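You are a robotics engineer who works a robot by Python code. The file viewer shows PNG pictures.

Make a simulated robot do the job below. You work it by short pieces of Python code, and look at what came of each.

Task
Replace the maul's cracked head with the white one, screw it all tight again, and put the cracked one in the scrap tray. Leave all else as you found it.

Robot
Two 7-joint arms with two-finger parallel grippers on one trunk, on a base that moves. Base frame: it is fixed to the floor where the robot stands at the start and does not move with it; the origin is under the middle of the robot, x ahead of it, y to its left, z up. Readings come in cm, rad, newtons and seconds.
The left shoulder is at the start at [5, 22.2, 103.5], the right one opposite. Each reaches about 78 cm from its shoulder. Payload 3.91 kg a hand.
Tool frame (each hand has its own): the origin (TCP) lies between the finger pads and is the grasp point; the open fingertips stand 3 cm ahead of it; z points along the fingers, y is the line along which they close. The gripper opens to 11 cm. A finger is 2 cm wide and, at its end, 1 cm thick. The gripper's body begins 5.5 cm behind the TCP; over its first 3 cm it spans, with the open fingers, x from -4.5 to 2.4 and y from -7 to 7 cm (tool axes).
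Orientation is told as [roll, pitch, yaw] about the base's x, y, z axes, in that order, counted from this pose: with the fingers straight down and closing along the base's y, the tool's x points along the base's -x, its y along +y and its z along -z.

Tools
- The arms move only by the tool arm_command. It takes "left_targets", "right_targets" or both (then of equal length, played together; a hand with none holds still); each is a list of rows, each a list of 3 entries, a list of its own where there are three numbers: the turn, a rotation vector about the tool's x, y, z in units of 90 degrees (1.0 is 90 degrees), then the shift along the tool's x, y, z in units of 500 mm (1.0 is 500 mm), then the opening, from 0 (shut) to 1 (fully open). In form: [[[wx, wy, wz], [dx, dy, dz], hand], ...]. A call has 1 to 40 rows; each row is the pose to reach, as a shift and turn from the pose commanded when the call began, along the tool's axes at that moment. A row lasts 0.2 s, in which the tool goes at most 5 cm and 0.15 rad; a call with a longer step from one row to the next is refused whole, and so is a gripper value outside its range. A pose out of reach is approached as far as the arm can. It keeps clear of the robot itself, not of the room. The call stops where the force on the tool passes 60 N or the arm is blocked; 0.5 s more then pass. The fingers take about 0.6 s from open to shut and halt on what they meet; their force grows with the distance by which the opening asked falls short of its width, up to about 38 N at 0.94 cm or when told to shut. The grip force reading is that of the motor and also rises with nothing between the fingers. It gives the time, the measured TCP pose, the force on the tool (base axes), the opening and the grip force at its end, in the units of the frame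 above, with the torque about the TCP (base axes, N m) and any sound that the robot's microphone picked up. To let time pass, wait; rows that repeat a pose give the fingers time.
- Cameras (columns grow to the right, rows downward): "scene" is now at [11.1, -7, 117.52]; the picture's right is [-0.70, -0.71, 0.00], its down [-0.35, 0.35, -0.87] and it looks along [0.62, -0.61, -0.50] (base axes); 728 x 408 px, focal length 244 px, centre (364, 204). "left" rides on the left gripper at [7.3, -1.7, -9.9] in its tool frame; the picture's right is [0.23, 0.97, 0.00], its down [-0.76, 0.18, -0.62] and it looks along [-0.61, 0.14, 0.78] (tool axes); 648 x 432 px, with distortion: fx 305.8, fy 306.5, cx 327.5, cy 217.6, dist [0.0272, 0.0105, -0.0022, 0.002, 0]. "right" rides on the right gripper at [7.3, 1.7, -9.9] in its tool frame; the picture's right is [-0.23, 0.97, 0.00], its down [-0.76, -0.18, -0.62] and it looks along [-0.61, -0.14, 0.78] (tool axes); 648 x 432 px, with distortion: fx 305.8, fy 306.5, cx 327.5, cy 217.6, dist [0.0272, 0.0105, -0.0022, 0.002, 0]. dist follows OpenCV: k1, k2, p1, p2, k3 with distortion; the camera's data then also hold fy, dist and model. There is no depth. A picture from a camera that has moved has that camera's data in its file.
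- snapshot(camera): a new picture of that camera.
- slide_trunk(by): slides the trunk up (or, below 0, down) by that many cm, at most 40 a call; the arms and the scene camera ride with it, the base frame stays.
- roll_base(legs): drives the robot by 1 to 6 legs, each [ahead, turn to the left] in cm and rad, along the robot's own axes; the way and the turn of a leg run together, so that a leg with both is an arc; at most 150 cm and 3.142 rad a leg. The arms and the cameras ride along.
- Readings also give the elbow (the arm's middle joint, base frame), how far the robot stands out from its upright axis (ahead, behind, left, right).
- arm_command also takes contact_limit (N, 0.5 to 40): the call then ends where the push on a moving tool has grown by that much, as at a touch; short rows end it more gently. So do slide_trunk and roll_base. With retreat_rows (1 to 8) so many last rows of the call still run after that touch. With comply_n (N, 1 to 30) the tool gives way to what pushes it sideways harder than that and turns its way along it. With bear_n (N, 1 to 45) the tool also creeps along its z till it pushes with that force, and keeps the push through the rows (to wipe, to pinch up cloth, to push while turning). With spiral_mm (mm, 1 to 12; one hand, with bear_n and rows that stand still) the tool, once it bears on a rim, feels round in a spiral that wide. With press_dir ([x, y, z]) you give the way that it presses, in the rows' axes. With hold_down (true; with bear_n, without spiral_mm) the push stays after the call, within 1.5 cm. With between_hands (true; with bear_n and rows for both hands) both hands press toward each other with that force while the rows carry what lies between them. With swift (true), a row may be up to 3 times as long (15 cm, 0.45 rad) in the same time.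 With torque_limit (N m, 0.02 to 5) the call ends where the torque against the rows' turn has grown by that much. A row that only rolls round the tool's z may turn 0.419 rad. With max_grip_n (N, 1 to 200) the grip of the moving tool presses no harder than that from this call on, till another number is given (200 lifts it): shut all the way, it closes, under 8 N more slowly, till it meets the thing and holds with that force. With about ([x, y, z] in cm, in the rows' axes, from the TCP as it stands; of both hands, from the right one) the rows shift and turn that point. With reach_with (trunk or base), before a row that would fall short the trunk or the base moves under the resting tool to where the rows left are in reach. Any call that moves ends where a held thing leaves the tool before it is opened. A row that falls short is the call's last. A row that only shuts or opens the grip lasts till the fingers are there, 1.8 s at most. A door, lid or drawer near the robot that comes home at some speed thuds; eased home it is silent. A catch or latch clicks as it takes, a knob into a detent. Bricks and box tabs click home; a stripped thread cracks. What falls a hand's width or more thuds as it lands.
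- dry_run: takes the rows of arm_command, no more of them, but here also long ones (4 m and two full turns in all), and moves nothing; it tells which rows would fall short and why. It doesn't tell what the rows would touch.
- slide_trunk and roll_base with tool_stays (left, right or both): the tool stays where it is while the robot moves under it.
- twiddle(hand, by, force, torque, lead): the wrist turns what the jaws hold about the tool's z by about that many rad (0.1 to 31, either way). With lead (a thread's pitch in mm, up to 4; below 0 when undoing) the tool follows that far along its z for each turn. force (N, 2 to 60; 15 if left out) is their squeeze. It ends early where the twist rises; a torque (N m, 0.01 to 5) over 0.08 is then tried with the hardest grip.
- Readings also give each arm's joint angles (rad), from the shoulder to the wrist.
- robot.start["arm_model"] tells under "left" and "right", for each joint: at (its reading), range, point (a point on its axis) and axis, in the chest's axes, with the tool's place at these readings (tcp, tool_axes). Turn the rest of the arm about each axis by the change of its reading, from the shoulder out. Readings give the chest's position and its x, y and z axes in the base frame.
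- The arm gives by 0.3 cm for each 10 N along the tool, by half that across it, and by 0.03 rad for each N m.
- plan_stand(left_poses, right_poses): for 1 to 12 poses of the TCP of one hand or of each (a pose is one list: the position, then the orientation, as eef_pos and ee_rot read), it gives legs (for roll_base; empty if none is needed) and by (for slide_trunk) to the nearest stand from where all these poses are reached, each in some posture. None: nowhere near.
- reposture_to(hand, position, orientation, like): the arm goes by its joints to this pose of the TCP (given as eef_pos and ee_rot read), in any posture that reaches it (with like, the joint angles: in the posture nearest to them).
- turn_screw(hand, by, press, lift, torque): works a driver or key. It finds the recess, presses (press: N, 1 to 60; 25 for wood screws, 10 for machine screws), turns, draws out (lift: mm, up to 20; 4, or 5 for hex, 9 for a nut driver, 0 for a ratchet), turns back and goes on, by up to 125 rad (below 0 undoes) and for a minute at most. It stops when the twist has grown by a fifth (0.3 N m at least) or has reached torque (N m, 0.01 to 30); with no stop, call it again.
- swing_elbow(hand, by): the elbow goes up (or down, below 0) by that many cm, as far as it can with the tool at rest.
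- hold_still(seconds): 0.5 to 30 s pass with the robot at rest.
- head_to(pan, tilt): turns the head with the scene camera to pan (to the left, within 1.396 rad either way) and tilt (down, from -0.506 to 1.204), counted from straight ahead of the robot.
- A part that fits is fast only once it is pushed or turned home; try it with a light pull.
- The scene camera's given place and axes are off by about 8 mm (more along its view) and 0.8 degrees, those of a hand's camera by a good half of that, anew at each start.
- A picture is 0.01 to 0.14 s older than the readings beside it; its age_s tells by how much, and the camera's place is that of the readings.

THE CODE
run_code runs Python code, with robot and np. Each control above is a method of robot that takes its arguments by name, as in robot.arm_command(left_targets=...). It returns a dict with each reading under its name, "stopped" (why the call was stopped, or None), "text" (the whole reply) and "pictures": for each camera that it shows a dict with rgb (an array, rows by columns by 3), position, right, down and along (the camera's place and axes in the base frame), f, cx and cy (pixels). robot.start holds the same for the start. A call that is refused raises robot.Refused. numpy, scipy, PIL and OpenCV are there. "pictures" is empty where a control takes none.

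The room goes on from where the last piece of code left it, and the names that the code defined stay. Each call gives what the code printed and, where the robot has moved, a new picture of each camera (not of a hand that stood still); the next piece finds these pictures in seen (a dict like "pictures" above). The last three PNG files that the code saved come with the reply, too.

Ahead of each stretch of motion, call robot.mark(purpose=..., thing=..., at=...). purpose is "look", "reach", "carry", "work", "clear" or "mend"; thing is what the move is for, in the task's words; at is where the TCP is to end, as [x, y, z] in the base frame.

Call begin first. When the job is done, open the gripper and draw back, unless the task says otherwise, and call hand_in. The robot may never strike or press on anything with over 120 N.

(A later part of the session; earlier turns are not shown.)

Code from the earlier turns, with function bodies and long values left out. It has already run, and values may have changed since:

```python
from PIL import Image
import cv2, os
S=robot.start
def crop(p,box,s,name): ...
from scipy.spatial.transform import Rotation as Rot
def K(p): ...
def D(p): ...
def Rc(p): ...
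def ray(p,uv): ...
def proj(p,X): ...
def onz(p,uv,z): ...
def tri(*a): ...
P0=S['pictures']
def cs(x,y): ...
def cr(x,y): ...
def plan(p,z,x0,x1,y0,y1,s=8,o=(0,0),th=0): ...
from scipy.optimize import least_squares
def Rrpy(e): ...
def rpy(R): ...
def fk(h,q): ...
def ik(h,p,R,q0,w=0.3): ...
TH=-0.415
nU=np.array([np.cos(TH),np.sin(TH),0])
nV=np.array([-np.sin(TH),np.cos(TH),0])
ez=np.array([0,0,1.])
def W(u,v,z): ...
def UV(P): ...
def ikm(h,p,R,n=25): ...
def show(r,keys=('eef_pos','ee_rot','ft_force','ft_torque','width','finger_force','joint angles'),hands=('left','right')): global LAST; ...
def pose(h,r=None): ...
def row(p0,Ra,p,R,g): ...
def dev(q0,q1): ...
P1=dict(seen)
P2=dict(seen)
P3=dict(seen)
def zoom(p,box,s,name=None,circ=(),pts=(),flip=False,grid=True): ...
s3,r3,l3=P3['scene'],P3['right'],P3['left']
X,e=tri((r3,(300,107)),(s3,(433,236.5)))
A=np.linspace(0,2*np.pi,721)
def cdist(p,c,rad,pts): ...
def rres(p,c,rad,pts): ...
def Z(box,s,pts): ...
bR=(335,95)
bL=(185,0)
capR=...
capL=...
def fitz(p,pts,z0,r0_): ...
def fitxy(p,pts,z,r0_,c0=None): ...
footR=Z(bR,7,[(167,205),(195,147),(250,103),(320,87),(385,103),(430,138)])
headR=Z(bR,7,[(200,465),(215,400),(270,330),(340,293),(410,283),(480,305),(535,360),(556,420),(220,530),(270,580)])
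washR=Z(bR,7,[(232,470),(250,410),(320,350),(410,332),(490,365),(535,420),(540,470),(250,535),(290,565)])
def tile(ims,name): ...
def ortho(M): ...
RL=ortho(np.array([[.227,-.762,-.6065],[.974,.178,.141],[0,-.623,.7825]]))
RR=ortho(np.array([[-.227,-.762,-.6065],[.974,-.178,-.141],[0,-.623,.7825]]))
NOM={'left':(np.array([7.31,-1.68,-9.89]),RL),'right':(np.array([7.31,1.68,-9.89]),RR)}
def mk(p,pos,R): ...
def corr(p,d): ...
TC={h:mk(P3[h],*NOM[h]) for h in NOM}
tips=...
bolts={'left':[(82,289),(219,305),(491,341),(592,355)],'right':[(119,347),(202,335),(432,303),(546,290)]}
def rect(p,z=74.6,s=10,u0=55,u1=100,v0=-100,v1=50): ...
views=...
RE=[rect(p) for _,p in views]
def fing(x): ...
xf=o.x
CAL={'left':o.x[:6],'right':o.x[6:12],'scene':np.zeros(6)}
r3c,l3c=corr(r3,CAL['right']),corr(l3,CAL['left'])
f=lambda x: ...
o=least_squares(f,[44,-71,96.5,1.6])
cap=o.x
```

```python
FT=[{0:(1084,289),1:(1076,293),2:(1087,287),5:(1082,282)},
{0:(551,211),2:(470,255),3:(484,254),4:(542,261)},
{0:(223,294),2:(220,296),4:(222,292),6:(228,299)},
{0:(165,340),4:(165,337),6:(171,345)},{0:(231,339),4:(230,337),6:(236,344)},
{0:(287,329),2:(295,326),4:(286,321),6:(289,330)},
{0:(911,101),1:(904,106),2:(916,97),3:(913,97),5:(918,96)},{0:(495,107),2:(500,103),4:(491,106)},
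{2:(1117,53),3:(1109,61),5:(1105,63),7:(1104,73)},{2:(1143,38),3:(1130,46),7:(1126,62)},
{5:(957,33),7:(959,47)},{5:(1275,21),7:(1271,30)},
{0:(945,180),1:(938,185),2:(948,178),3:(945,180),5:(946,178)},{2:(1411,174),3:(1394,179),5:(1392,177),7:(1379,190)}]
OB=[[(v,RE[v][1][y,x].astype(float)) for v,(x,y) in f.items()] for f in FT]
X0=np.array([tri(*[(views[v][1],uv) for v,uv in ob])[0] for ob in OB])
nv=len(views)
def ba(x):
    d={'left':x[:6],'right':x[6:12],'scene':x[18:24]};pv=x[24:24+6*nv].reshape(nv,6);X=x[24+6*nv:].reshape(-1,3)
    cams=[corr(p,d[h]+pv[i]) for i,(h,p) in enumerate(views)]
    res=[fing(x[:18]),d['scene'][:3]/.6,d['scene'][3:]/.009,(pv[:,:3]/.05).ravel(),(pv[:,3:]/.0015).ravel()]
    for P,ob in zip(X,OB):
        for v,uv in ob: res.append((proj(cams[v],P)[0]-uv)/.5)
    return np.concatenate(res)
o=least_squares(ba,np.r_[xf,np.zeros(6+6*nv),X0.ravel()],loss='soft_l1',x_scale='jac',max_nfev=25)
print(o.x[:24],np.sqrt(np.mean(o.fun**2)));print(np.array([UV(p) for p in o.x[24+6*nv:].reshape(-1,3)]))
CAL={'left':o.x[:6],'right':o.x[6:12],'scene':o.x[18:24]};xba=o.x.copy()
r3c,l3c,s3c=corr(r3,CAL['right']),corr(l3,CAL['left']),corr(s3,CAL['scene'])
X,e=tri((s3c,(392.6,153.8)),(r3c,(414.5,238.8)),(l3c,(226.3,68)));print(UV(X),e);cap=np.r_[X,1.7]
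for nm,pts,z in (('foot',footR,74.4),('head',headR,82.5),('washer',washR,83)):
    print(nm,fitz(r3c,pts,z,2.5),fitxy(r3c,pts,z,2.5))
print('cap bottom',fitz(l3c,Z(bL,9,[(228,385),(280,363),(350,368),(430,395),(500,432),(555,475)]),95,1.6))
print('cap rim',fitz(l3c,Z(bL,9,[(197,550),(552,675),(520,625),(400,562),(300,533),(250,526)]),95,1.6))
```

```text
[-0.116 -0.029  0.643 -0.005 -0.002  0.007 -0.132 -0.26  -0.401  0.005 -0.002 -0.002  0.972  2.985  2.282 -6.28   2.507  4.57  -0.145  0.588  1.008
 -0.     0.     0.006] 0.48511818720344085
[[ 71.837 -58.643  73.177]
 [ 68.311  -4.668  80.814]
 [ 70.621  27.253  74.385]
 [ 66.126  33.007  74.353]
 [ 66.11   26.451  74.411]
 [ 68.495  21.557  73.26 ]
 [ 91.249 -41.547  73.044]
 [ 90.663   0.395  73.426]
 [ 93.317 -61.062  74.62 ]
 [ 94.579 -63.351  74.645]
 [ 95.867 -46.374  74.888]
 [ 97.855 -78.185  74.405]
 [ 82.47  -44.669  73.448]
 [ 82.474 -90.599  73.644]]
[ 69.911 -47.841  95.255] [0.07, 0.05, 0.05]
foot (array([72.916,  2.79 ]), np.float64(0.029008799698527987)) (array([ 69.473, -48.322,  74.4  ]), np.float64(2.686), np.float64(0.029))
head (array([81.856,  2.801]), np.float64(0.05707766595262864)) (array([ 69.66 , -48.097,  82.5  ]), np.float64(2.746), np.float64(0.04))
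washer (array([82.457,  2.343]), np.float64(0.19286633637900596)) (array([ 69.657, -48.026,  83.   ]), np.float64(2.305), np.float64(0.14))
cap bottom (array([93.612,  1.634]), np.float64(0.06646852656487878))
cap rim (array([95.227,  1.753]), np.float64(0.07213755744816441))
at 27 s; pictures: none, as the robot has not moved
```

```python
from scipy.spatial.transform import Slerp
def RS(yaw,tilt=35): return Rrpy([0,-np.radians(90-tilt),TH+yaw])
def RD(yaw): return Rrpy([0,0,TH+yaw])
def hd(yaw): return np.array([np.cos(TH+yaw),np.sin(TH+yaw),0])
CMD={h:[*pose(h),1.0] for h in ('left','right')}
CMD['left'][1]=RS(-.9);CMD['right'][1]=RD(.67)
LOG=[]
def path(h,wps,rnd):
    ps=[CMD[h]]+[[np.array(w[0],float),w[1],w[2]/11.0] for w in wps]
    L=np.array([max(np.linalg.norm(b[0]-a[0]),33*Rot.from_matrix(a[1].T@b[1]).magnitude(),1e-3) for a,b in zip(ps,ps[1:])])
    s=np.r_[0,np.cumsum(L)];sl=Slerp(s,Rot.from_matrix([p[1] for p in ps]));Pm=np.array([p[0] for p in ps])
    def at(t):
        x=t*s[-1];w=min(rnd,x,s[-1]-x);xs=np.clip(x+np.linspace(-w,w,9),0,s[-1])
        return np.array([np.interp(xs,s,Pm[:,i]).mean() for i in range(3)]),sl(xs).mean().as_matrix(),np.interp(x,s,[p[2] for p in ps])
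    return at,s[-1]
def go(left=None,right=None,v=3.0,rnd=2.0,n=None,hold=0,dry=False,quiet=False,**kw):
    P={h:path(h,w,rnd) for h,w in (('left',left),('right',right)) if w}
    Lm=max(p[1] for p in P.values())
    n=n or int(np.ceil(Lm/v))+(2 if Lm>v else 0)
    w=np.minimum(np.minimum(np.arange(1,n+1),np.arange(n,0,-1)),3.);ts=np.minimum(np.r_[np.cumsum(w)/w.sum(),np.ones(hold)],1)
    a={h+'_targets':[row(CMD[h][0],CMD[h][1],*P[h][0](t)) for t in ts] for h in P}
    if dry: print(len(ts),robot.dry_run(**a)['text']);return
    r=robot.arm_command(**a,**kw)
    global LAST;LAST=r
    for h in P:
        e=list(P[h][0](1.))
        if r['stopped']: e[0]=pose(h,r)[0]
        CMD[h]=e
    rep(r,P.keys() if quiet else ('left','right'));return r
def rep(r,hands=('left','right')):
    global LAST;LAST=r
    print('stopped:',r['stopped'],'| t',r['clock'],'chest z',r['chest position'][2],[l for l in r['text'].split('\n') if not l.startswith(('left_','right_','clock','trunk','robot x','stands','chest','head'))])
    for h in hands:
        p,R=pose(h,r);dp=UV(p-CMD[h][0]);dr=UV(Rot.from_matrix(R@CMD[h][1].T).as_rotvec());LOG.append((h,r['clock'],dp,dr))
        print(' ',h,UV(p),'err',dp,dr,'F',UV(r[h+'_ft_force']).round(1),'T',UV(r[h+'_ft_torque']).round(2),'w',r[h+'_width'],r[h+'_finger_force'],'q',r[h+'_joint angles'])
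AX=W(69.9,-47.85,0)
def side(ax,z,yaw=-.9,zg=1.5,back=0,tilt=35):
    R=RS(yaw,tilt);return np.r_[ax[:2],z]-zg*R[:,2]-back*hd(yaw),R
# lowest point of the left camera housing
p,R=pose('left')
for uv in [(33,161),(67,151)]:
    o_,d_=ray(s3c,uv)
    print([ (R.T@(o_+d_*t-p)).round(1).tolist()+[round((o_+d_*t-p)[2],1)] for t in [((y-R[:,1]@(o_-p))/(R[:,1]@d_)) for y in (-3.7,-1.7,.3)]])
Lw=[(*side(AX,78.2,back=7),8.5)];Rw=[(AX+101*ez,RD(.67),6.5)]
go(left=Lw,right=Rw,dry=True)
robot.mark(purpose='reach',thing="maul's cracked head and screw cap",at=Lw[-1][0].tolist())
r=go(left=Lw,right=Rw)
```

```text
[[8.8, -3.7, -11.3, np.float64(-0.8)], [9.7, -1.7, -11.4, np.float64(-1.4)], [10.6, 0.3, -11.5, np.float64(-2.1)]]
[[7.7, -3.7, -9.8, np.float64(-0.6)], [8.4, -1.7, -9.8, np.float64(-1.3)], [9.2, 0.3, -9.8, np.float64(-2.0)]]
13 every row is in reach
stopped: None | t 30.4 chest z 103.47 ["left joints allow a turn about the tool's z of: [5.236, -3.316]", "right joints allow a turn about the tool's z of: [2.967, -3.316]"]
  left [ 64.542 -41.38   79.17 ] err [-0.243  0.025  0.11 ] [-0.002  0.    -0.003] F [-0.2  1.  -1. ] T [ 0.01 -0.02  0.  ] w 8.41 0.0 q [1.052, 0.717, -1.511, 2.138, 0.461, -0.75, 0.803]
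  right [ 70.011 -47.789 100.98 ] err [ 0.111  0.061 -0.02 ] [-0.003  0.002 -0.003] F [-0.4 -0.6  0.6] T [-0.02 -0.02 -0.01] w 6.64 0.1 q [2.033, 0.335, -1.7, 1.386, 1.993, -1.682, 0.379]
at 30 s; pictures: scene, right, left
```

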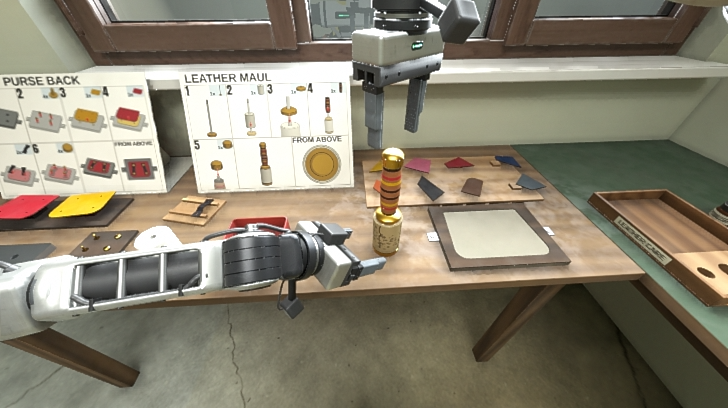

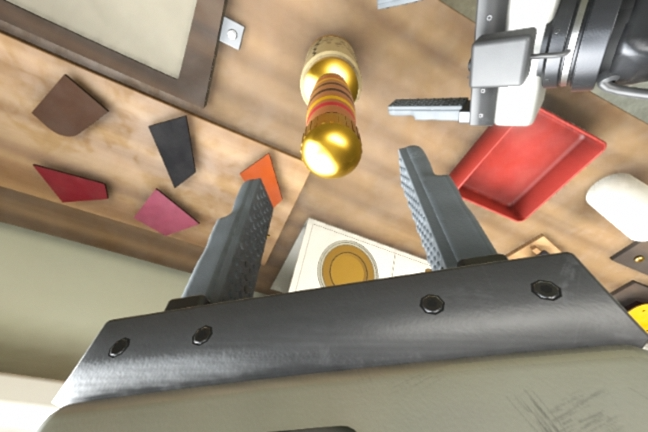

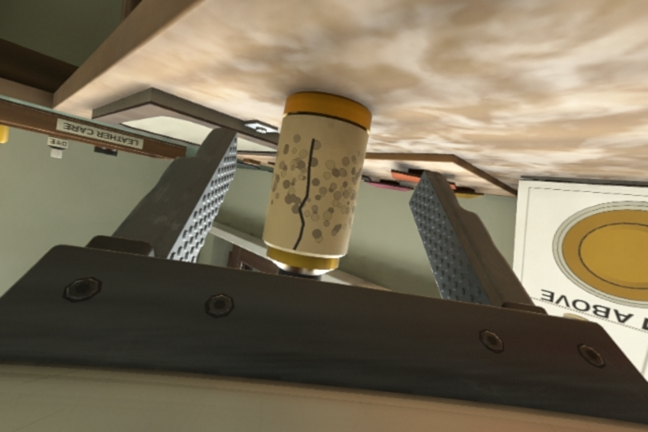

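```python
def C(h,P=None): return corr((P or seen)[h],CAL[h])
P4=dict(seen)
def elev(p,ax,z0,z1,hw=4,s=60,rad=0,grid=True):
    # view on the vertical plane through ax facing the camera (rad>0: heights are true on the near side of a cylinder)
    d=np.r_[ax[:2]-p['position'][:2],0];dist=np.linalg.norm(d);d/=dist;t=np.array([d[1],-d[0],0])
    zs=np.arange(z1,z0,-1/s);xs=np.arange(-hw,hw,1/s);Zz,Xx=np.meshgrid(zs,xs,indexing='ij')
    k=(dist-rad)/dist
    P=(np.r_[ax[:2],0]-rad*d+k*Xx[...,None]*t+Zz[...,None]*ez).reshape(-1,3)
    uv=proj(p,P).reshape(Zz.shape+(2,)).astype(np.float32)
    im=cv2.remap(p['rgb'],uv[...,0],uv[...,1],cv2.INTER_CUBIC).copy()
    if not grid: return im,xs,zs,d,t,dist
    for z in range(int(np.ceil(z0)),int(z1)+1):
        v=int(round((z1-z)*s));cv2.line(im,(0,v),(14,v),(0,255,255),1);cv2.putText(im,str(z),(16,v+4),0,.4,(0,255,255));cv2.line(im,(int(hw*s)-4,v),(int(hw*s)+4,v),(0,255,255),1);cv2.line(im,(int(hw*s),v-4),(int(hw*s),v+4),(0,255,255),1)
    for x in range(-int(hw),int(hw)+1):
        u=int(round((x+hw)*s));cv2.line(im,(u,0),(u,12),(0,255,255),1)
    return im
from scipy.ndimage import gaussian_filter1d as gf
def edges(p,ax,z0,z1,r,tol=.4,pr=True):
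    im,xs,zs,d,t,dist=elev(p,ax,z0,z1,hw=r+tol+.3,s=100,grid=False)
    g=np.linalg.norm(gf(im.astype(float),2.5,axis=1,order=1),axis=2);g=np.sqrt(g).mean(0)
    e=[]
    for sg in(-1,1):
        m=np.where(np.abs(xs-sg*r)<tol)[0];e.append(xs[m[np.argmax(g[m])]])
    a=np.arctan(np.array(e)/dist);off=dist*np.tan(a.mean());rr=dist*np.sin((a[1]-a[0])/2)
    if pr: print(f'z {z0}-{z1}: off {off:.3f} r {rr:.3f} t {UV(t)[:2]} dist {dist:.1f}')
    return off,rr,t,d,dist
def cross(ax,*m):
    x=np.linalg.lstsq(np.array([k[2][:2] for k in m]),np.array([k[0] for k in m]),rcond=None)[0];return np.r_[ax[:2]+x,0]
tile([elev(C('left'),AX,72,85,rad=2.75,s=70),elev(C('left'),AX,72,85,rad=2.3,s=70)],'a.png')
tile([elev(C('right'),AX,66,101,s=30),elev(C('scene'),AX,66,101,s=30)],'b.png')
a=edges(C('left'),AX,75,80,2.75);edges(C('left'),AX,73.3,73.8,2.75);edges(C('left'),AX,82,82.3,2.3)
b=edges(C('right'),AX,76,81,2.75);c=edges(C('right'),AX,93.8,95,1.7);s_=edges(C('scene'),AX,75,81,2.75);edges(C('scene'),AX,93.8,95,1.7)
print(UV(cross(AX,a,b)),UV(cross(AX,a,c)))
crop(seen['scene'],(185,70,360,195),7,'c.png')
```

```text
z 75-80: off -0.093 r 2.797 t [-0.733 -0.68 ] dist 20.0
z 73.3-73.8: off -0.093 r 2.778 t [-0.733 -0.68 ] dist 20.0
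z 82-82.3: off -0.049 r 2.578 t [-0.733 -0.68 ] dist 20.0
z 76-81: off 0.209 r 2.617 t [ 0.428 -0.904] dist 7.9
z 93.8-95: off -0.115 r 1.662 t [ 0.428 -0.904] dist 7.9
z 75-81: off -0.015 r 2.785 t [-0.183 -0.983] dist 33.7
z 93.8-95: off 0.220 r 1.518 t [-0.183 -0.983] dist 33.7
[ 70.138 -47.969   0.   ] [ 69.906 -47.72    0.   ]
at 30 s; pictures: a.png, b.png, c.png
```

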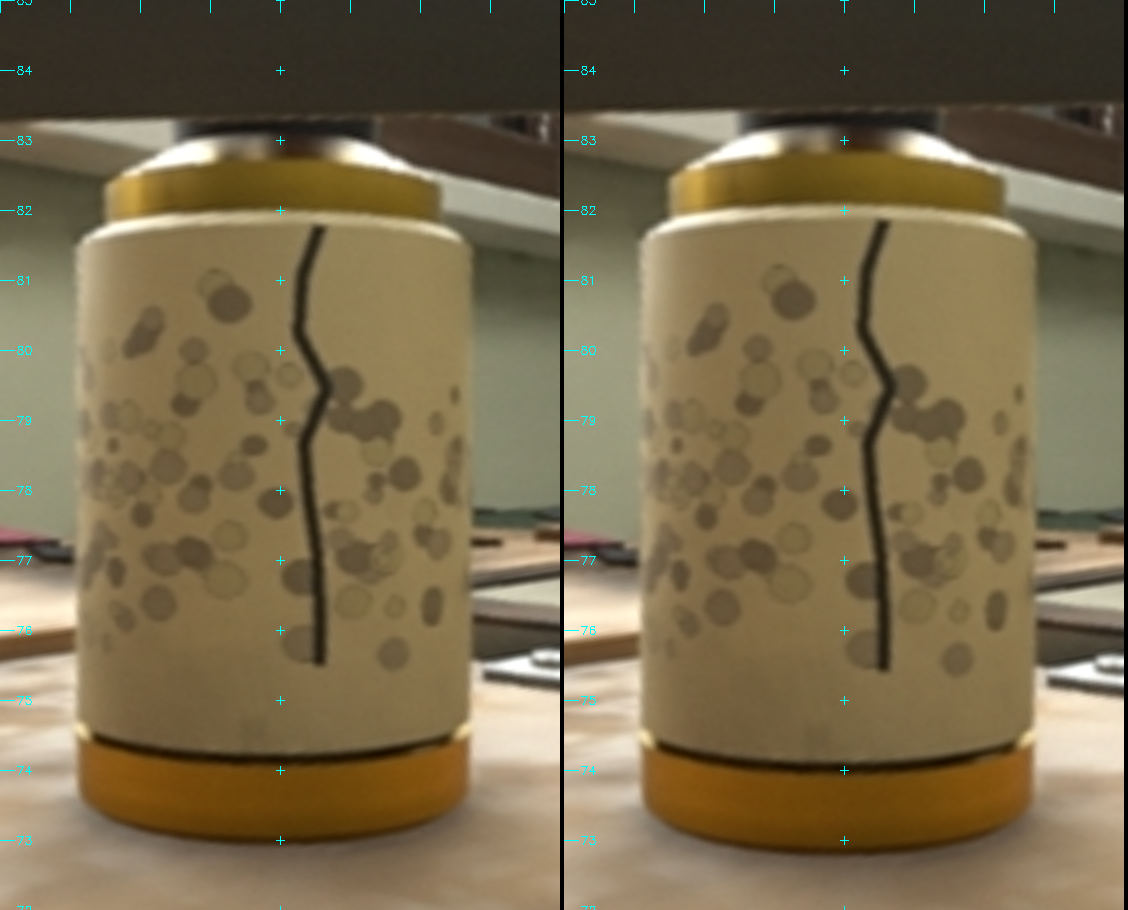

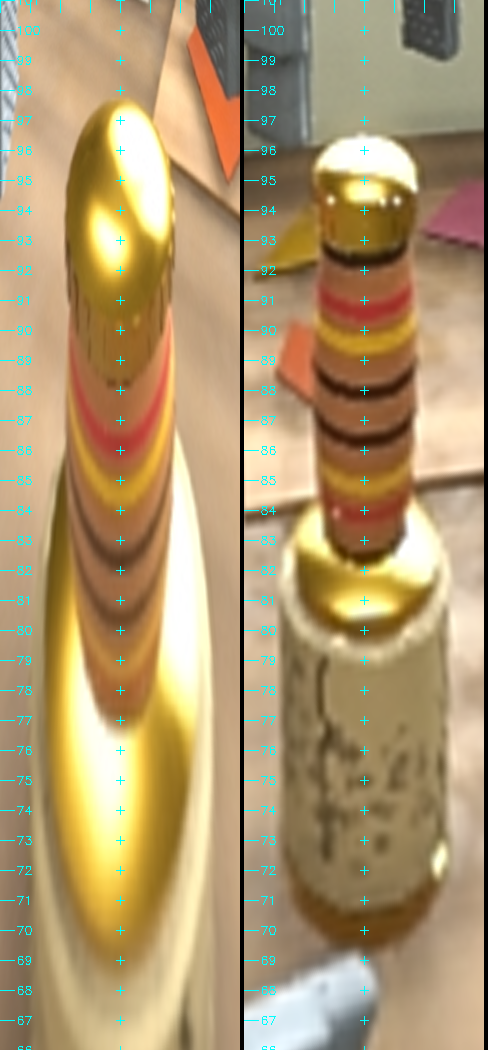

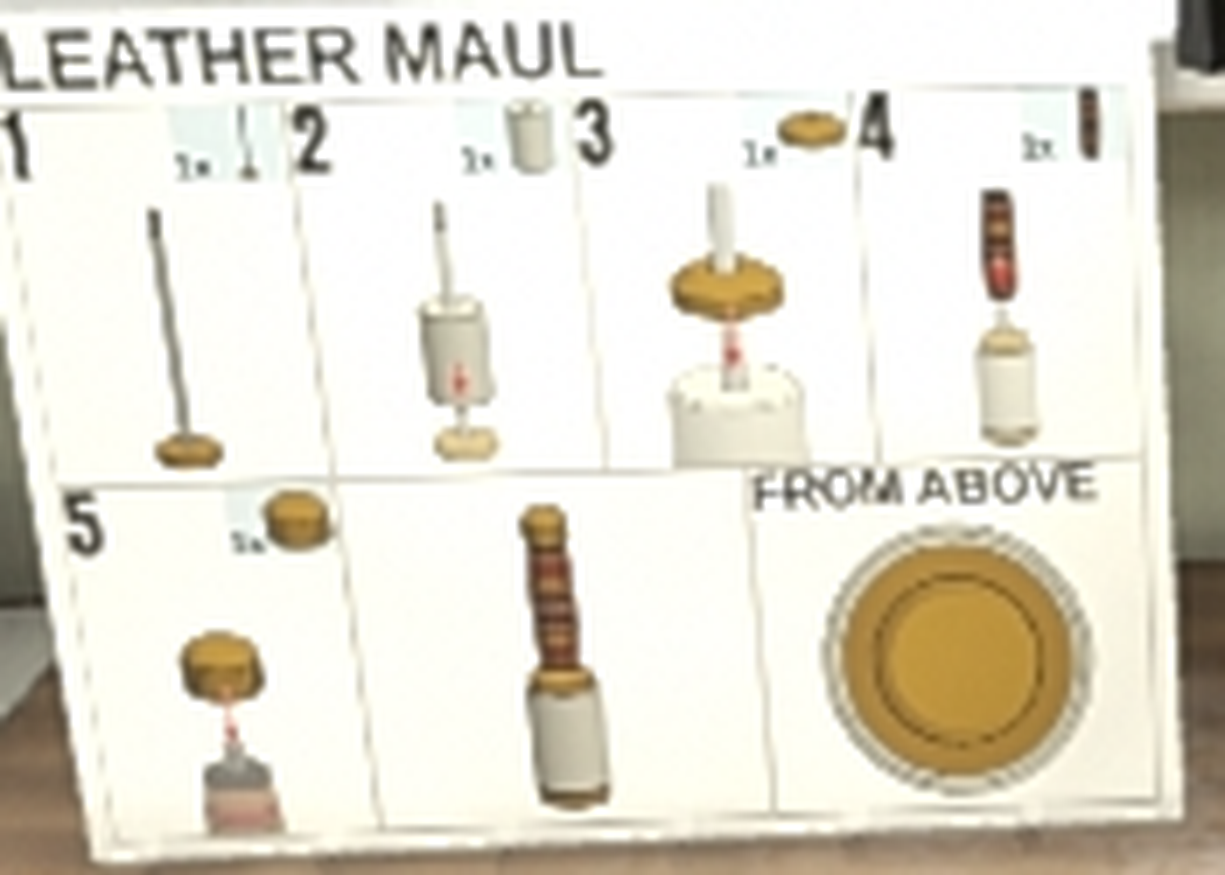

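```python
def tp(h,P=None):
    c=(P or seen)[h];R=ortho(Rc(c))@NOM[h][1].T;return c['position']-R@NOM[h][0],R
for h in ('left','right'):
    p,R=tp(h);print(h,UV(p-CMD[h][0]),UV(Rot.from_matrix(R@CMD[h][1].T).as_rotvec()))
    CMD[h][0]=(p+pose(h)[0]+CMD[h][0])/3
AX=W(69.93,-47.76,0)
HOLD=side(AX,74.8,zg=1.8,tilt=37);print(UV(HOLD[0]),(HOLD[0]+HOLD[1]@[1,0,3])[2])
robot.mark(purpose='reach',thing="maul's foot and cracked head",at=HOLD[0].tolist())
r=go(left=[(*side(AX,75.6,zg=1.8,tilt=37,back=1.5),7.6),(*HOLD,7.2)],v=1.0,contact_limit=6)
```

```text
left [ 0.083  0.156 -0.018] [-0.    -0.002 -0.   ]
right [-0.023  0.054 -0.008] [-0.006 -0.    -0.004]
[ 69.036 -46.634  75.883] 73.27918646217026
stopped: None | t 34.1 chest z 103.46 ["left joints allow a turn about the tool's z of: [5.411, -3.316]"]
  left [ 69.024 -46.716  75.82 ] err [-0.012 -0.082 -0.063] [-0.007 -0.005 -0.006] F [-0.3 -0.1  0. ] T [-0.01 -0.02  0.01] w 7.09 0.0 q [1.079, 0.485, -1.552, 1.84, 0.497, -0.7, 0.77]
  right [ 70.006 -47.802 100.98 ] err [ 0.076  0.01  -0.011] [-0.003  0.002 -0.003] F [ 0.7 -0.9 -0.6] T [0.04 0.01 0.02] w 6.64 0.1 q [2.035, 0.335, -1.7, 1.386, 1.993, -1.682, 0.379]
at 34 s; pictures: scene, left
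```

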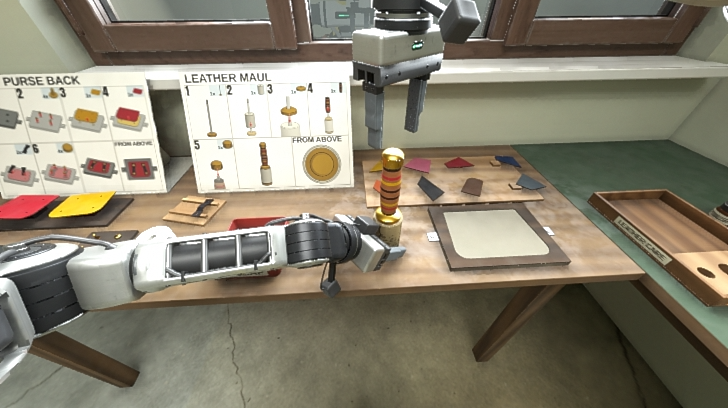

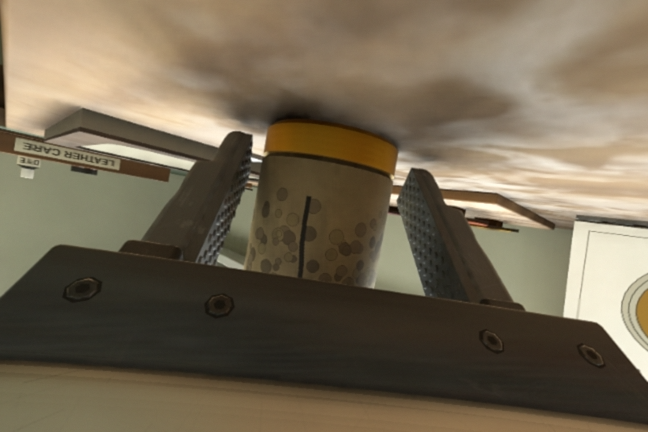

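```python
P5=dict(seen)
def locate(p,ax,z0,z1,r,tol=.4):
    off,rr,t,d,dist=edges(p,ax,z0,z1,r,tol)
    v=d*dist+t*off;v=v/np.linalg.norm(v)*dist*r/rr
    return np.r_[p['position'][:2]+v[:2],0]
def rel(X,h='left',yaw=-.9,P=None):
    p,R=tp(h,P);y=R[:,1].copy();y[2]=0;y/=np.linalg.norm(y);f=np.cross(y,ez);d=X-p;return np.array([d@f,d@y])
X=locate(C('left'),AX,74.5,77,2.8);print(UV(X),rel(X))
X2=locate(C('left'),AX,73.3,74.0,2.8);print(UV(X2),rel(X2))
dy=rel(X)[1]
if abs(dy)<.25:
    robot.mark(purpose='reach',thing="maul's screw cap",at=(AX+96.75*ez).tolist())
    r=go(left=[(CMD['left'][0]+dy*CMD['left'][1][:,1],CMD['left'][1],5.9)],right=[(AX+96.75*ez,RD(.67),4.8)],n=4,quiet=True)
    r=go(left=[(*CMD['left'][:2],0)],n=1)
```

```text
z 74.5-77: off 0.081 r 2.752 t [-0.706 -0.709] dist 13.1
[ 70.034 -47.98    0.   ] [ 1.576 -0.194]
z 73.3-74.0: off 0.091 r 2.752 t [-0.706 -0.709] dist 13.1
[ 70.027 -47.987   0.   ] [ 1.578 -0.203]
stopped: None | t 35.5 chest z 103.46 ["left joints allow a turn about the tool's z of: [5.411, -3.316]", "right joints allow a turn about the tool's z of: [2.967, -3.316]"]
  left [ 68.899 -46.902  75.95 ] err [ 0.014 -0.148  0.067] [-0.007 -0.005 -0.006] F [ 0.4  0.5 -0.7] T [-0.01 -0.02  0.02] w 5.8 0.0 q [1.075, 0.483, -1.55, 1.845, 0.492, -0.705, 0.773]
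  right [ 69.887 -47.854  96.78 ] err [-0.043 -0.094  0.03 ] [ 0.002  0.004 -0.003] F [-0.5  0.2  0.2] T [-0.02 -0.01  0.  ] w 4.73 0.1 q [1.962, 0.365, -1.721, 1.464, 1.937, -1.604, 0.412]
stopped: None | t 36.4 chest z 103.46 ["left joints allow a turn about the tool's z of: [5.411, -3.316]"]
  left [ 68.904 -46.889  75.94 ] err [ 0.019 -0.134  0.057] [-0.006 -0.    -0.003] F [ 0.4 -0.1 -0.2] T [0.03 0.01 0.07] w 5.51 38.8 q [1.073, 0.483, -1.548, 1.845, 0.496, -0.709, 0.775]
  right [ 69.9  -47.86  96.81] err [-0.03 -0.1   0.06] [ 0.002  0.004 -0.003] F [-0.1 -0.5 -0.8] T [ 0.02 -0.05  0.  ] w 4.73 0.1 q [1.963, 0.365, -1.721, 1.463, 1.937, -1.604, 0.412]
at 36 s; pictures: scene, right, left
```

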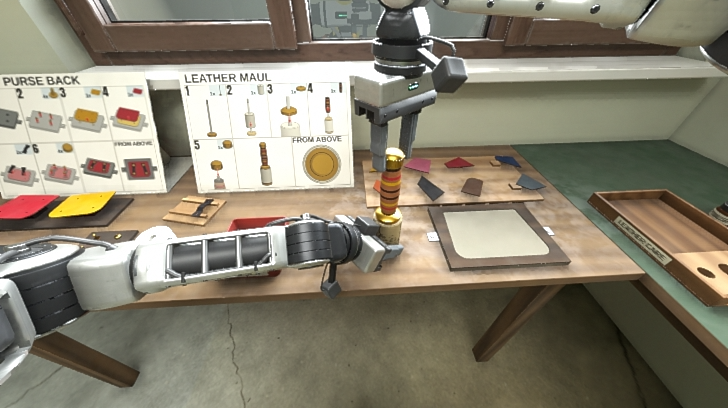

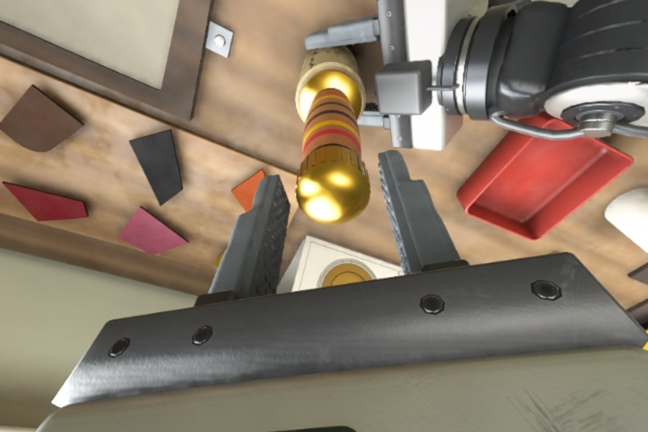

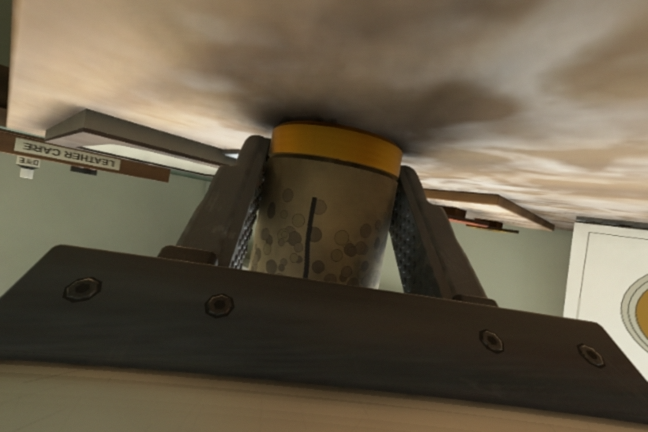

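```python
P6=dict(seen)
X=locate(C('left'),AX,73.3,74.0,2.78,.25);print(UV(X),rel(X))
edges(C('right'),AX,93.8,95,1.68);edges(C('right'),AX,87,90,1.68)
p,R=tp('right');print(UV(p),UV(Rot.from_matrix(R@CMD['right'][1].T).as_rotvec()),UV(p+2.3*R[:,2]))
cc=[(AX+93.6*ez,1.68),(AX+95.25*ez,1.68),(AX+82.8*ez,2.4),(AX+81.8*ez,2.78)]
tile([zoom(C('right'),(285,35,380,235),6,circ=cc),zoom(C('right',P4),(285,25,380,190),6,circ=cc)],'a.png')
tile([zoom(C('scene'),(360,125,425,190),9,circ=cc[:2]),zoom(C('left',P3),(195,25,260,90),9,circ=cc[:2])],'b.png')
```

```text
z 73.3-74.0: off 0.239 r 2.718 t [-0.685 -0.729] dist 13.1
[ 69.977 -48.14    0.   ] [1.631 0.041]
z 93.8-95: off -0.048 r 1.738 t [ 0.447 -0.894] dist 8.0
z 87-90: off -0.029 r 1.756 t [ 0.447 -0.894] dist 8.0
[ 69.877 -47.812  96.921] [ 0.003  0.001 -0.004] [ 69.874 -47.805  94.621]
at 36 s; pictures: a.png, b.png
```

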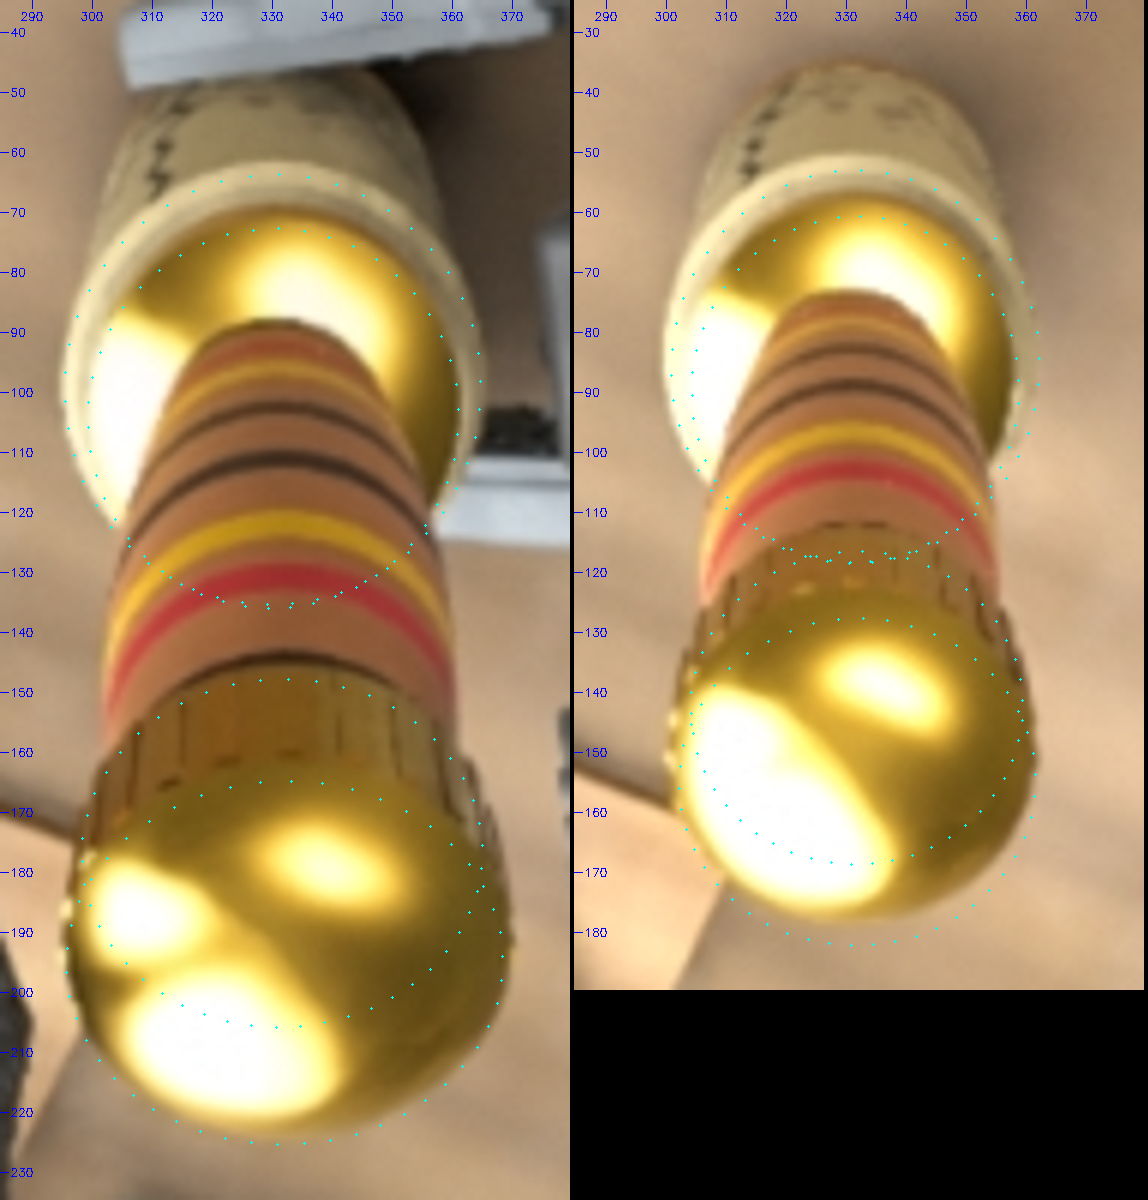

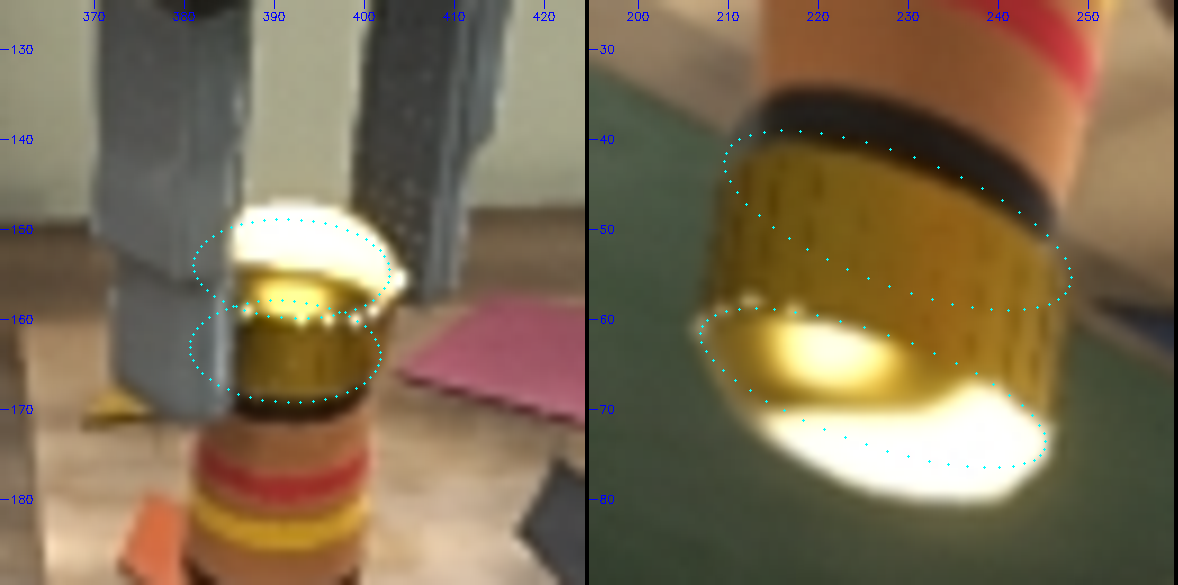

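```python
CAP0=[CMD['right'][0].copy(),CMD['right'][1].copy(),pose('right')[0]]
HOLD0=[CMD['left'][0].copy(),CMD['left'][1].copy(),pose('left')[0]]
robot.mark(purpose='work',thing="maul's screw cap",at=(AX+97.1*ez).tolist())
r=robot.twiddle(hand='right',by=-12.57,force=30,torque=1.2,lead=-1.5);rep(r);print(r['text'])
```

```text
stopped: None | t 66.3 chest z 103.69 ['fingers rolled: -12.566', 'strokes: 6']
  left [ 68.921 -46.903  75.95 ] err [ 0.036 -0.149  0.067] [-0.001  0.003 -0.001] F [ 1.3 -0.1  0.3] T [-0.09  0.1  -0.01] w 5.51 37.7 q [1.073, 0.48, -1.55, 1.84, 0.497, -0.71, 0.773]
  right [ 69.818 -47.972  97.26 ] err [-0.112 -0.212  0.51 ] [-0.011 -0.007  0.012] F [ 0.2 -0.8 -0.5] T [ 0.01  0.05 -0.02] w 5.11 0.1 q [1.564, 0.307, -1.136, 1.47, 1.504, -2.007, 0.463]
clock: 66.3
left_eef_pos: [44.16, -70.71, 75.95]
left_ee_rot: [-0.005, -0.924, -1.312]
left_ft_force: [1.2, -0.6, 0.3]
left_mean force: [0.71, -0.19, 0.26]
left_ft_torque: [-0.04, 0.13, -0.01]
left_width: 5.51
left_finger_force: 37.7
left_joint angles: [1.073, 0.48, -1.55, 1.84, 0.497, -0.71, 0.773]
left_elbow: [44.78, -27.47, 90.65]
right_eef_pos: [44.55, -72.05, 97.26]
right_ee_rot: [-0.013, 0.001, 0.267]
right_ft_force: [-0.1, -0.8, -0.5]
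right_mean force: [-0.35, 0.28, -2.14]
right_ft_torque: [0.03, 0.04, -0.02]
right_width: 5.11
right_finger_force: 0.1
right_joint angles: [1.564, 0.307, -1.136, 1.47, 1.504, -2.007, 0.463]
right_elbow: [23.7, -87.87, 104.43]
trunk travel left (down, up): [-27.7, 20.6]
robot x, y, heading: [4.22, -46.9, -0.413]
stands out: [52.0, 29.3, 39.7, 36.5]
chest position: [4.6, -47.15, 103.69]
chest axes: [[0.9154, -0.4026, -0.0001], [0.4026, 0.9154, 0.0], [0.0001, 0.0, 1.0]]
head pan, tilt: [-0.052, 0.721]
fingers rolled: -12.566
strokes: 6
at 66 s; pictures: scene, right
```

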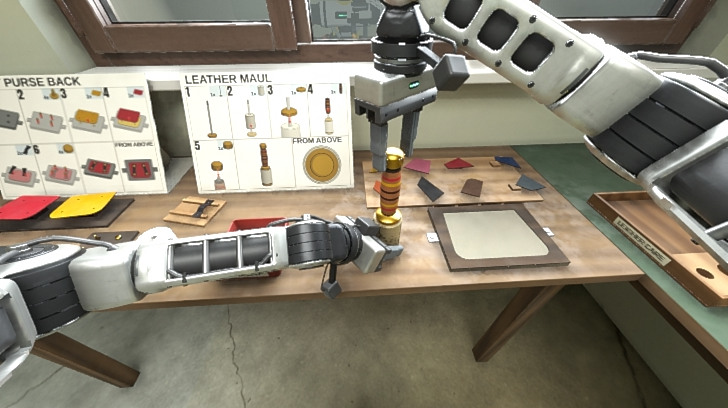

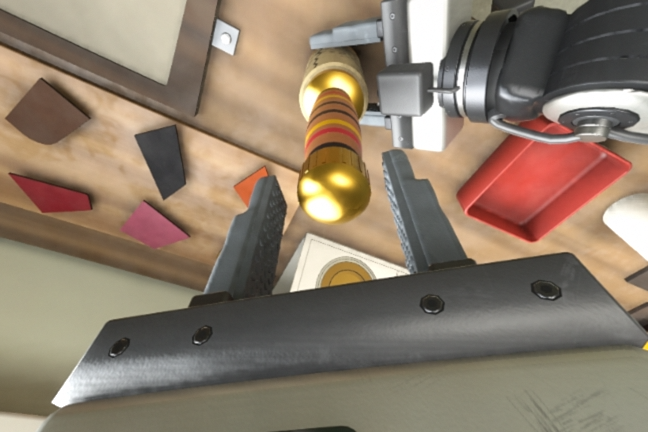

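```python
P7=dict(seen)
robot.mark(purpose='work',thing="maul's screw cap",at=(AX+97.6*ez).tolist())
r=robot.swing_elbow(hand='right',by=14);rep(r,['right'])
r=robot.twiddle(hand='right',by=-12.57,force=15,torque=.6,lead=-1.5);rep(r)
```

```text
stopped: None | t 67.8 chest z 103.52 []
  right [ 69.617 -47.788  97.38 ] err [-0.313 -0.028  0.63 ] [-0.012 -0.006  0.013] F [0.5 0.2 0.2] T [0.01 0.01 0.  ] w 5.11 0.0 q [2.112, 0.326, -1.922, 1.468, 2.084, -1.489, 0.344]
stopped: None | t 99.6 chest z 103.37 ['fingers rolled: -12.566', 'strokes: 6']
  left [ 68.912 -46.907  75.95 ] err [ 0.027 -0.153  0.067] [-0.002  0.002  0.   ] F [0.2 0.2 0.4] T [-0.11  0.13 -0.05] w 5.5 37.7 q [1.08, 0.482, -1.55, 1.847, 0.504, -0.716, 0.771]
  right [ 69.928 -47.825  97.57 ] err [-0.002 -0.065  0.82 ] [-0.016 -0.012  0.02 ] F [-0.5 -1.6  0.6] T [ 0.02 -0.01  0.01] w 5.14 0.0 q [1.618, 0.314, -1.189, 1.459, 1.552, -1.981, 0.459]
at 100 s; pictures: scene, right
```

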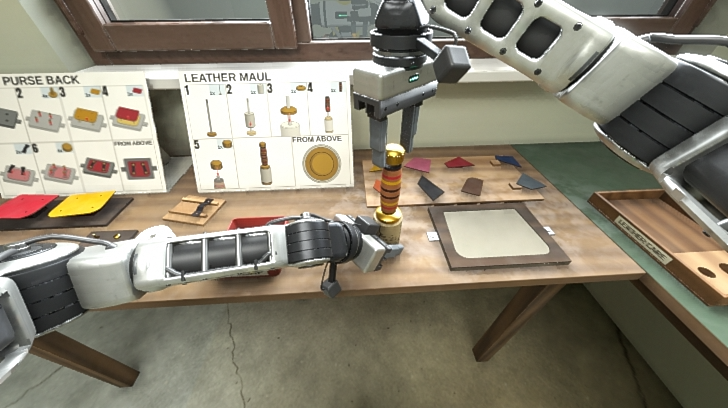

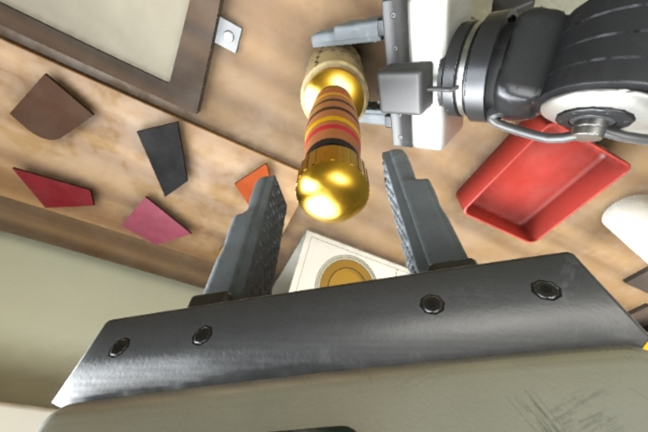

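```python
P8=dict(seen)
def snap(h): return robot.snapshot(camera=h)['pictures'][h]
tile([elev(C('scene',P),AX,86,100,hw=3,s=60,rad=1.68) for P in (P6,P7,P8)],'a.png')
tile([zoom(C('right',P),(285,85,380,235),5) for P in (P6,P7,P8)],'b.png')
p,R=tp('right');print(UV(p),UV(Rot.from_matrix(R@CMD['right'][1].T).as_rotvec()),UV(p+2.3*R[:,2]))
```

```text
[ 69.771 -47.786  97.852] [-0.019 -0.014  0.019] [ 69.802 -47.829  95.553]
at 100 s; pictures: a.png, b.png
```

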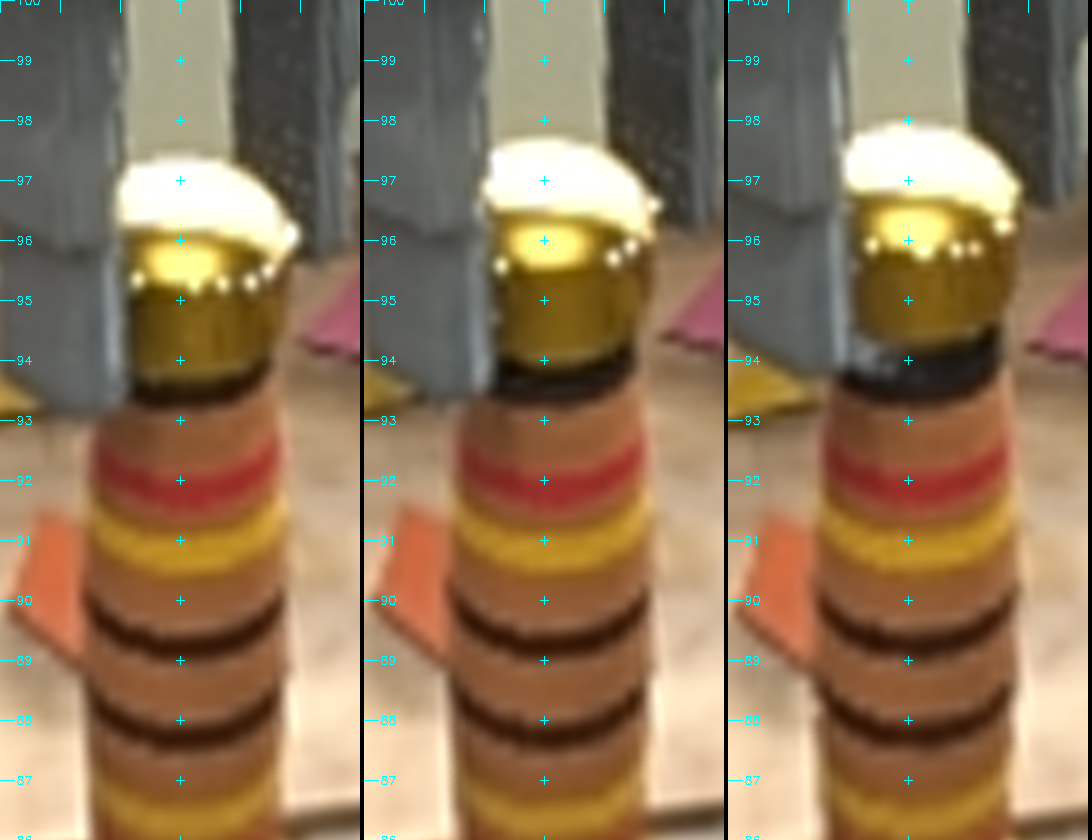

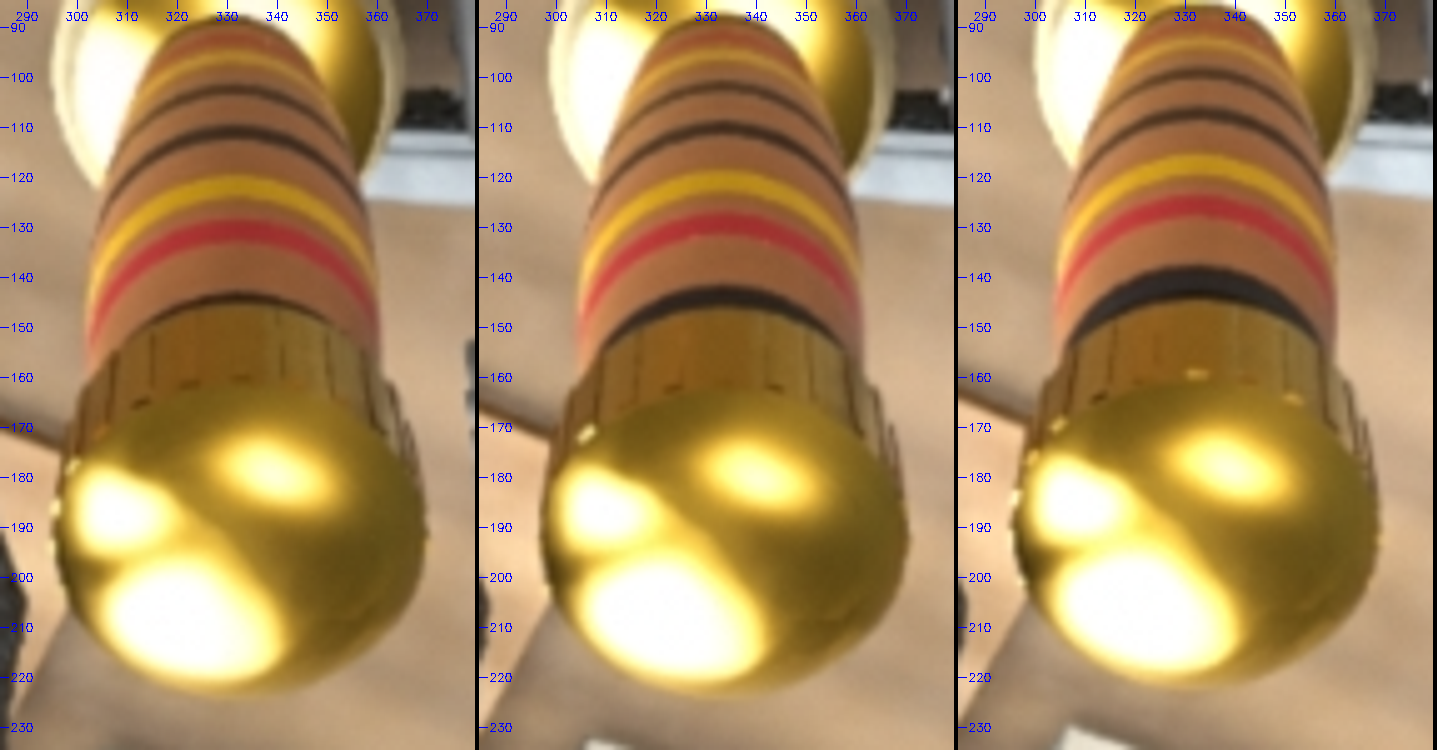

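```python
def sync(h,P=None):
    p,R=tp(h,P);p2,R2=pose(h)
    CMD[h]=[(p+p2)/2,Rot.from_matrix([R,R2]).mean().as_matrix(),LAST[h+'_width']/11]
sync('right')
robot.mark(purpose='work',thing="maul's screw cap",at=W(69.85,-47.85,98).tolist())
r=go(right=[(W(69.85,-47.85,97.35),RD(.67),4.6)],n=2,quiet=True)
r=robot.twiddle(hand='right',by=-31,force=15,torque=.6,lead=-1.5);rep(r)
```

```text
stopped: None | t 100.6 chest z 103.52 ["right joints allow a turn about the tool's z of: [2.443, -3.491]"]
  right [ 69.664 -47.821  97.27 ] err [-0.186  0.029 -0.08 ] [-0.003  0.003  0.008] F [ 1.   0.7 -0.4] T [-0.02 -0.04  0.  ] w 4.62 0.1 q [1.641, 0.335, -1.244, 1.464, 1.602, -1.929, 0.471]
stopped: it has come off its thread and is still held | t 107.4 chest z 103.46 ['fingers rolled: -3.142', 'strokes: 2', 'stopped: it has come off its thread and is still held']
  left [ 68.912 -46.907  75.95 ] err [ 0.027 -0.153  0.067] [-0.002  0.002  0.   ] F [0.4 0.2 0.2] T [-0.12  0.11 -0.02] w 5.5 37.3 q [1.077, 0.482, -1.55, 1.843, 0.499, -0.712, 0.773]
  right [ 69.789 -47.756  97.77 ] err [-0.061  0.094  0.42 ] [ 0.004 -0.001  3.141] F [-0.1 -0.  -1.2] T [-0.03  0.01 -0.02] w 3.3 14.2 q [1.681, 0.34, -1.285, 1.454, 1.642, -1.904, -2.669]
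at 107 s; pictures: scene, right
```

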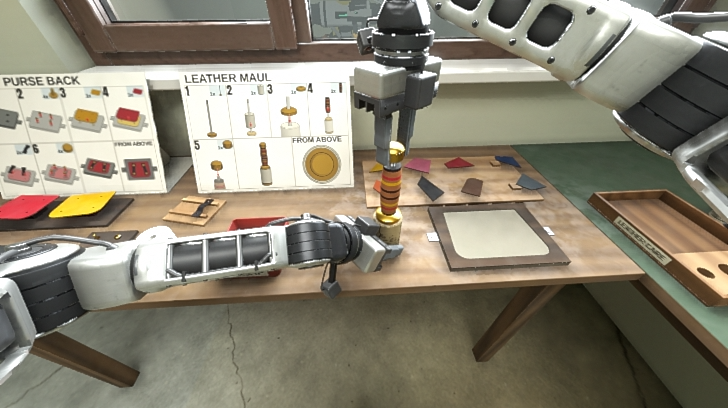

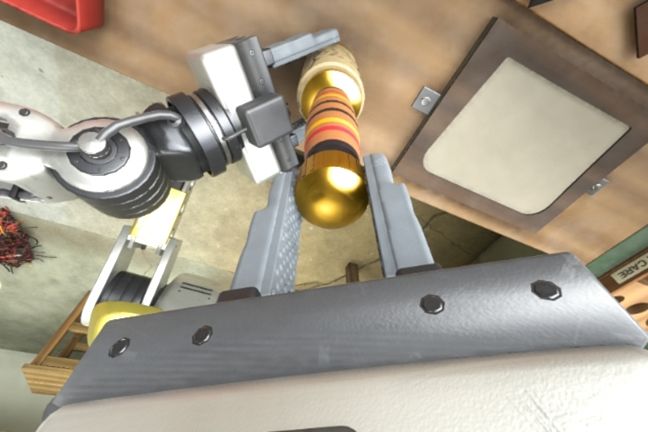

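```python
P9=dict(seen);R9=LAST
sync('right');CMD['right'][2]=0;CAP1=[CMD['right'][0].copy(),CMD['right'][1].copy()];print(UV(CAP1[0]),rpy(CAP1[1]))
PARK=(W(68,-61,98.5),RS(.88,50))
robot.mark(purpose='carry',thing="maul's screw cap",at=PARK[0].tolist())
r=go(right=[(CAP1[0]+2.5*ez,CAP1[1],0)],v=1.0,contact_limit=8)
```

```text
[ 69.796 -47.782  97.807] [-0.002 -0.002 -2.887]
stopped: None | t 109.0 chest z 103.52 ["right joints allow a turn about the tool's z of: [6.109, -0.175]"]
  left [ 68.912 -46.907  75.95 ] err [ 0.027 -0.153  0.067] [-0.002  0.002  0.   ] F [-1.1  0.6  0.2] T [-0.1   0.1   0.04] w 5.5 38.0 q [1.075, 0.482, -1.55, 1.843, 0.499, -0.712, 0.773]
  right [ 69.742 -47.798 100.31 ] err [-0.054 -0.016  0.003] [ 0.001 -0.     0.   ] F [-0.3  0.1 -1.8] T [-0.01 -0.    0.03] w 3.27 37.1 q [1.84, 0.347, -1.435, 1.41, 1.792, -1.833, -2.698]
at 109 s; pictures: scene, right
```

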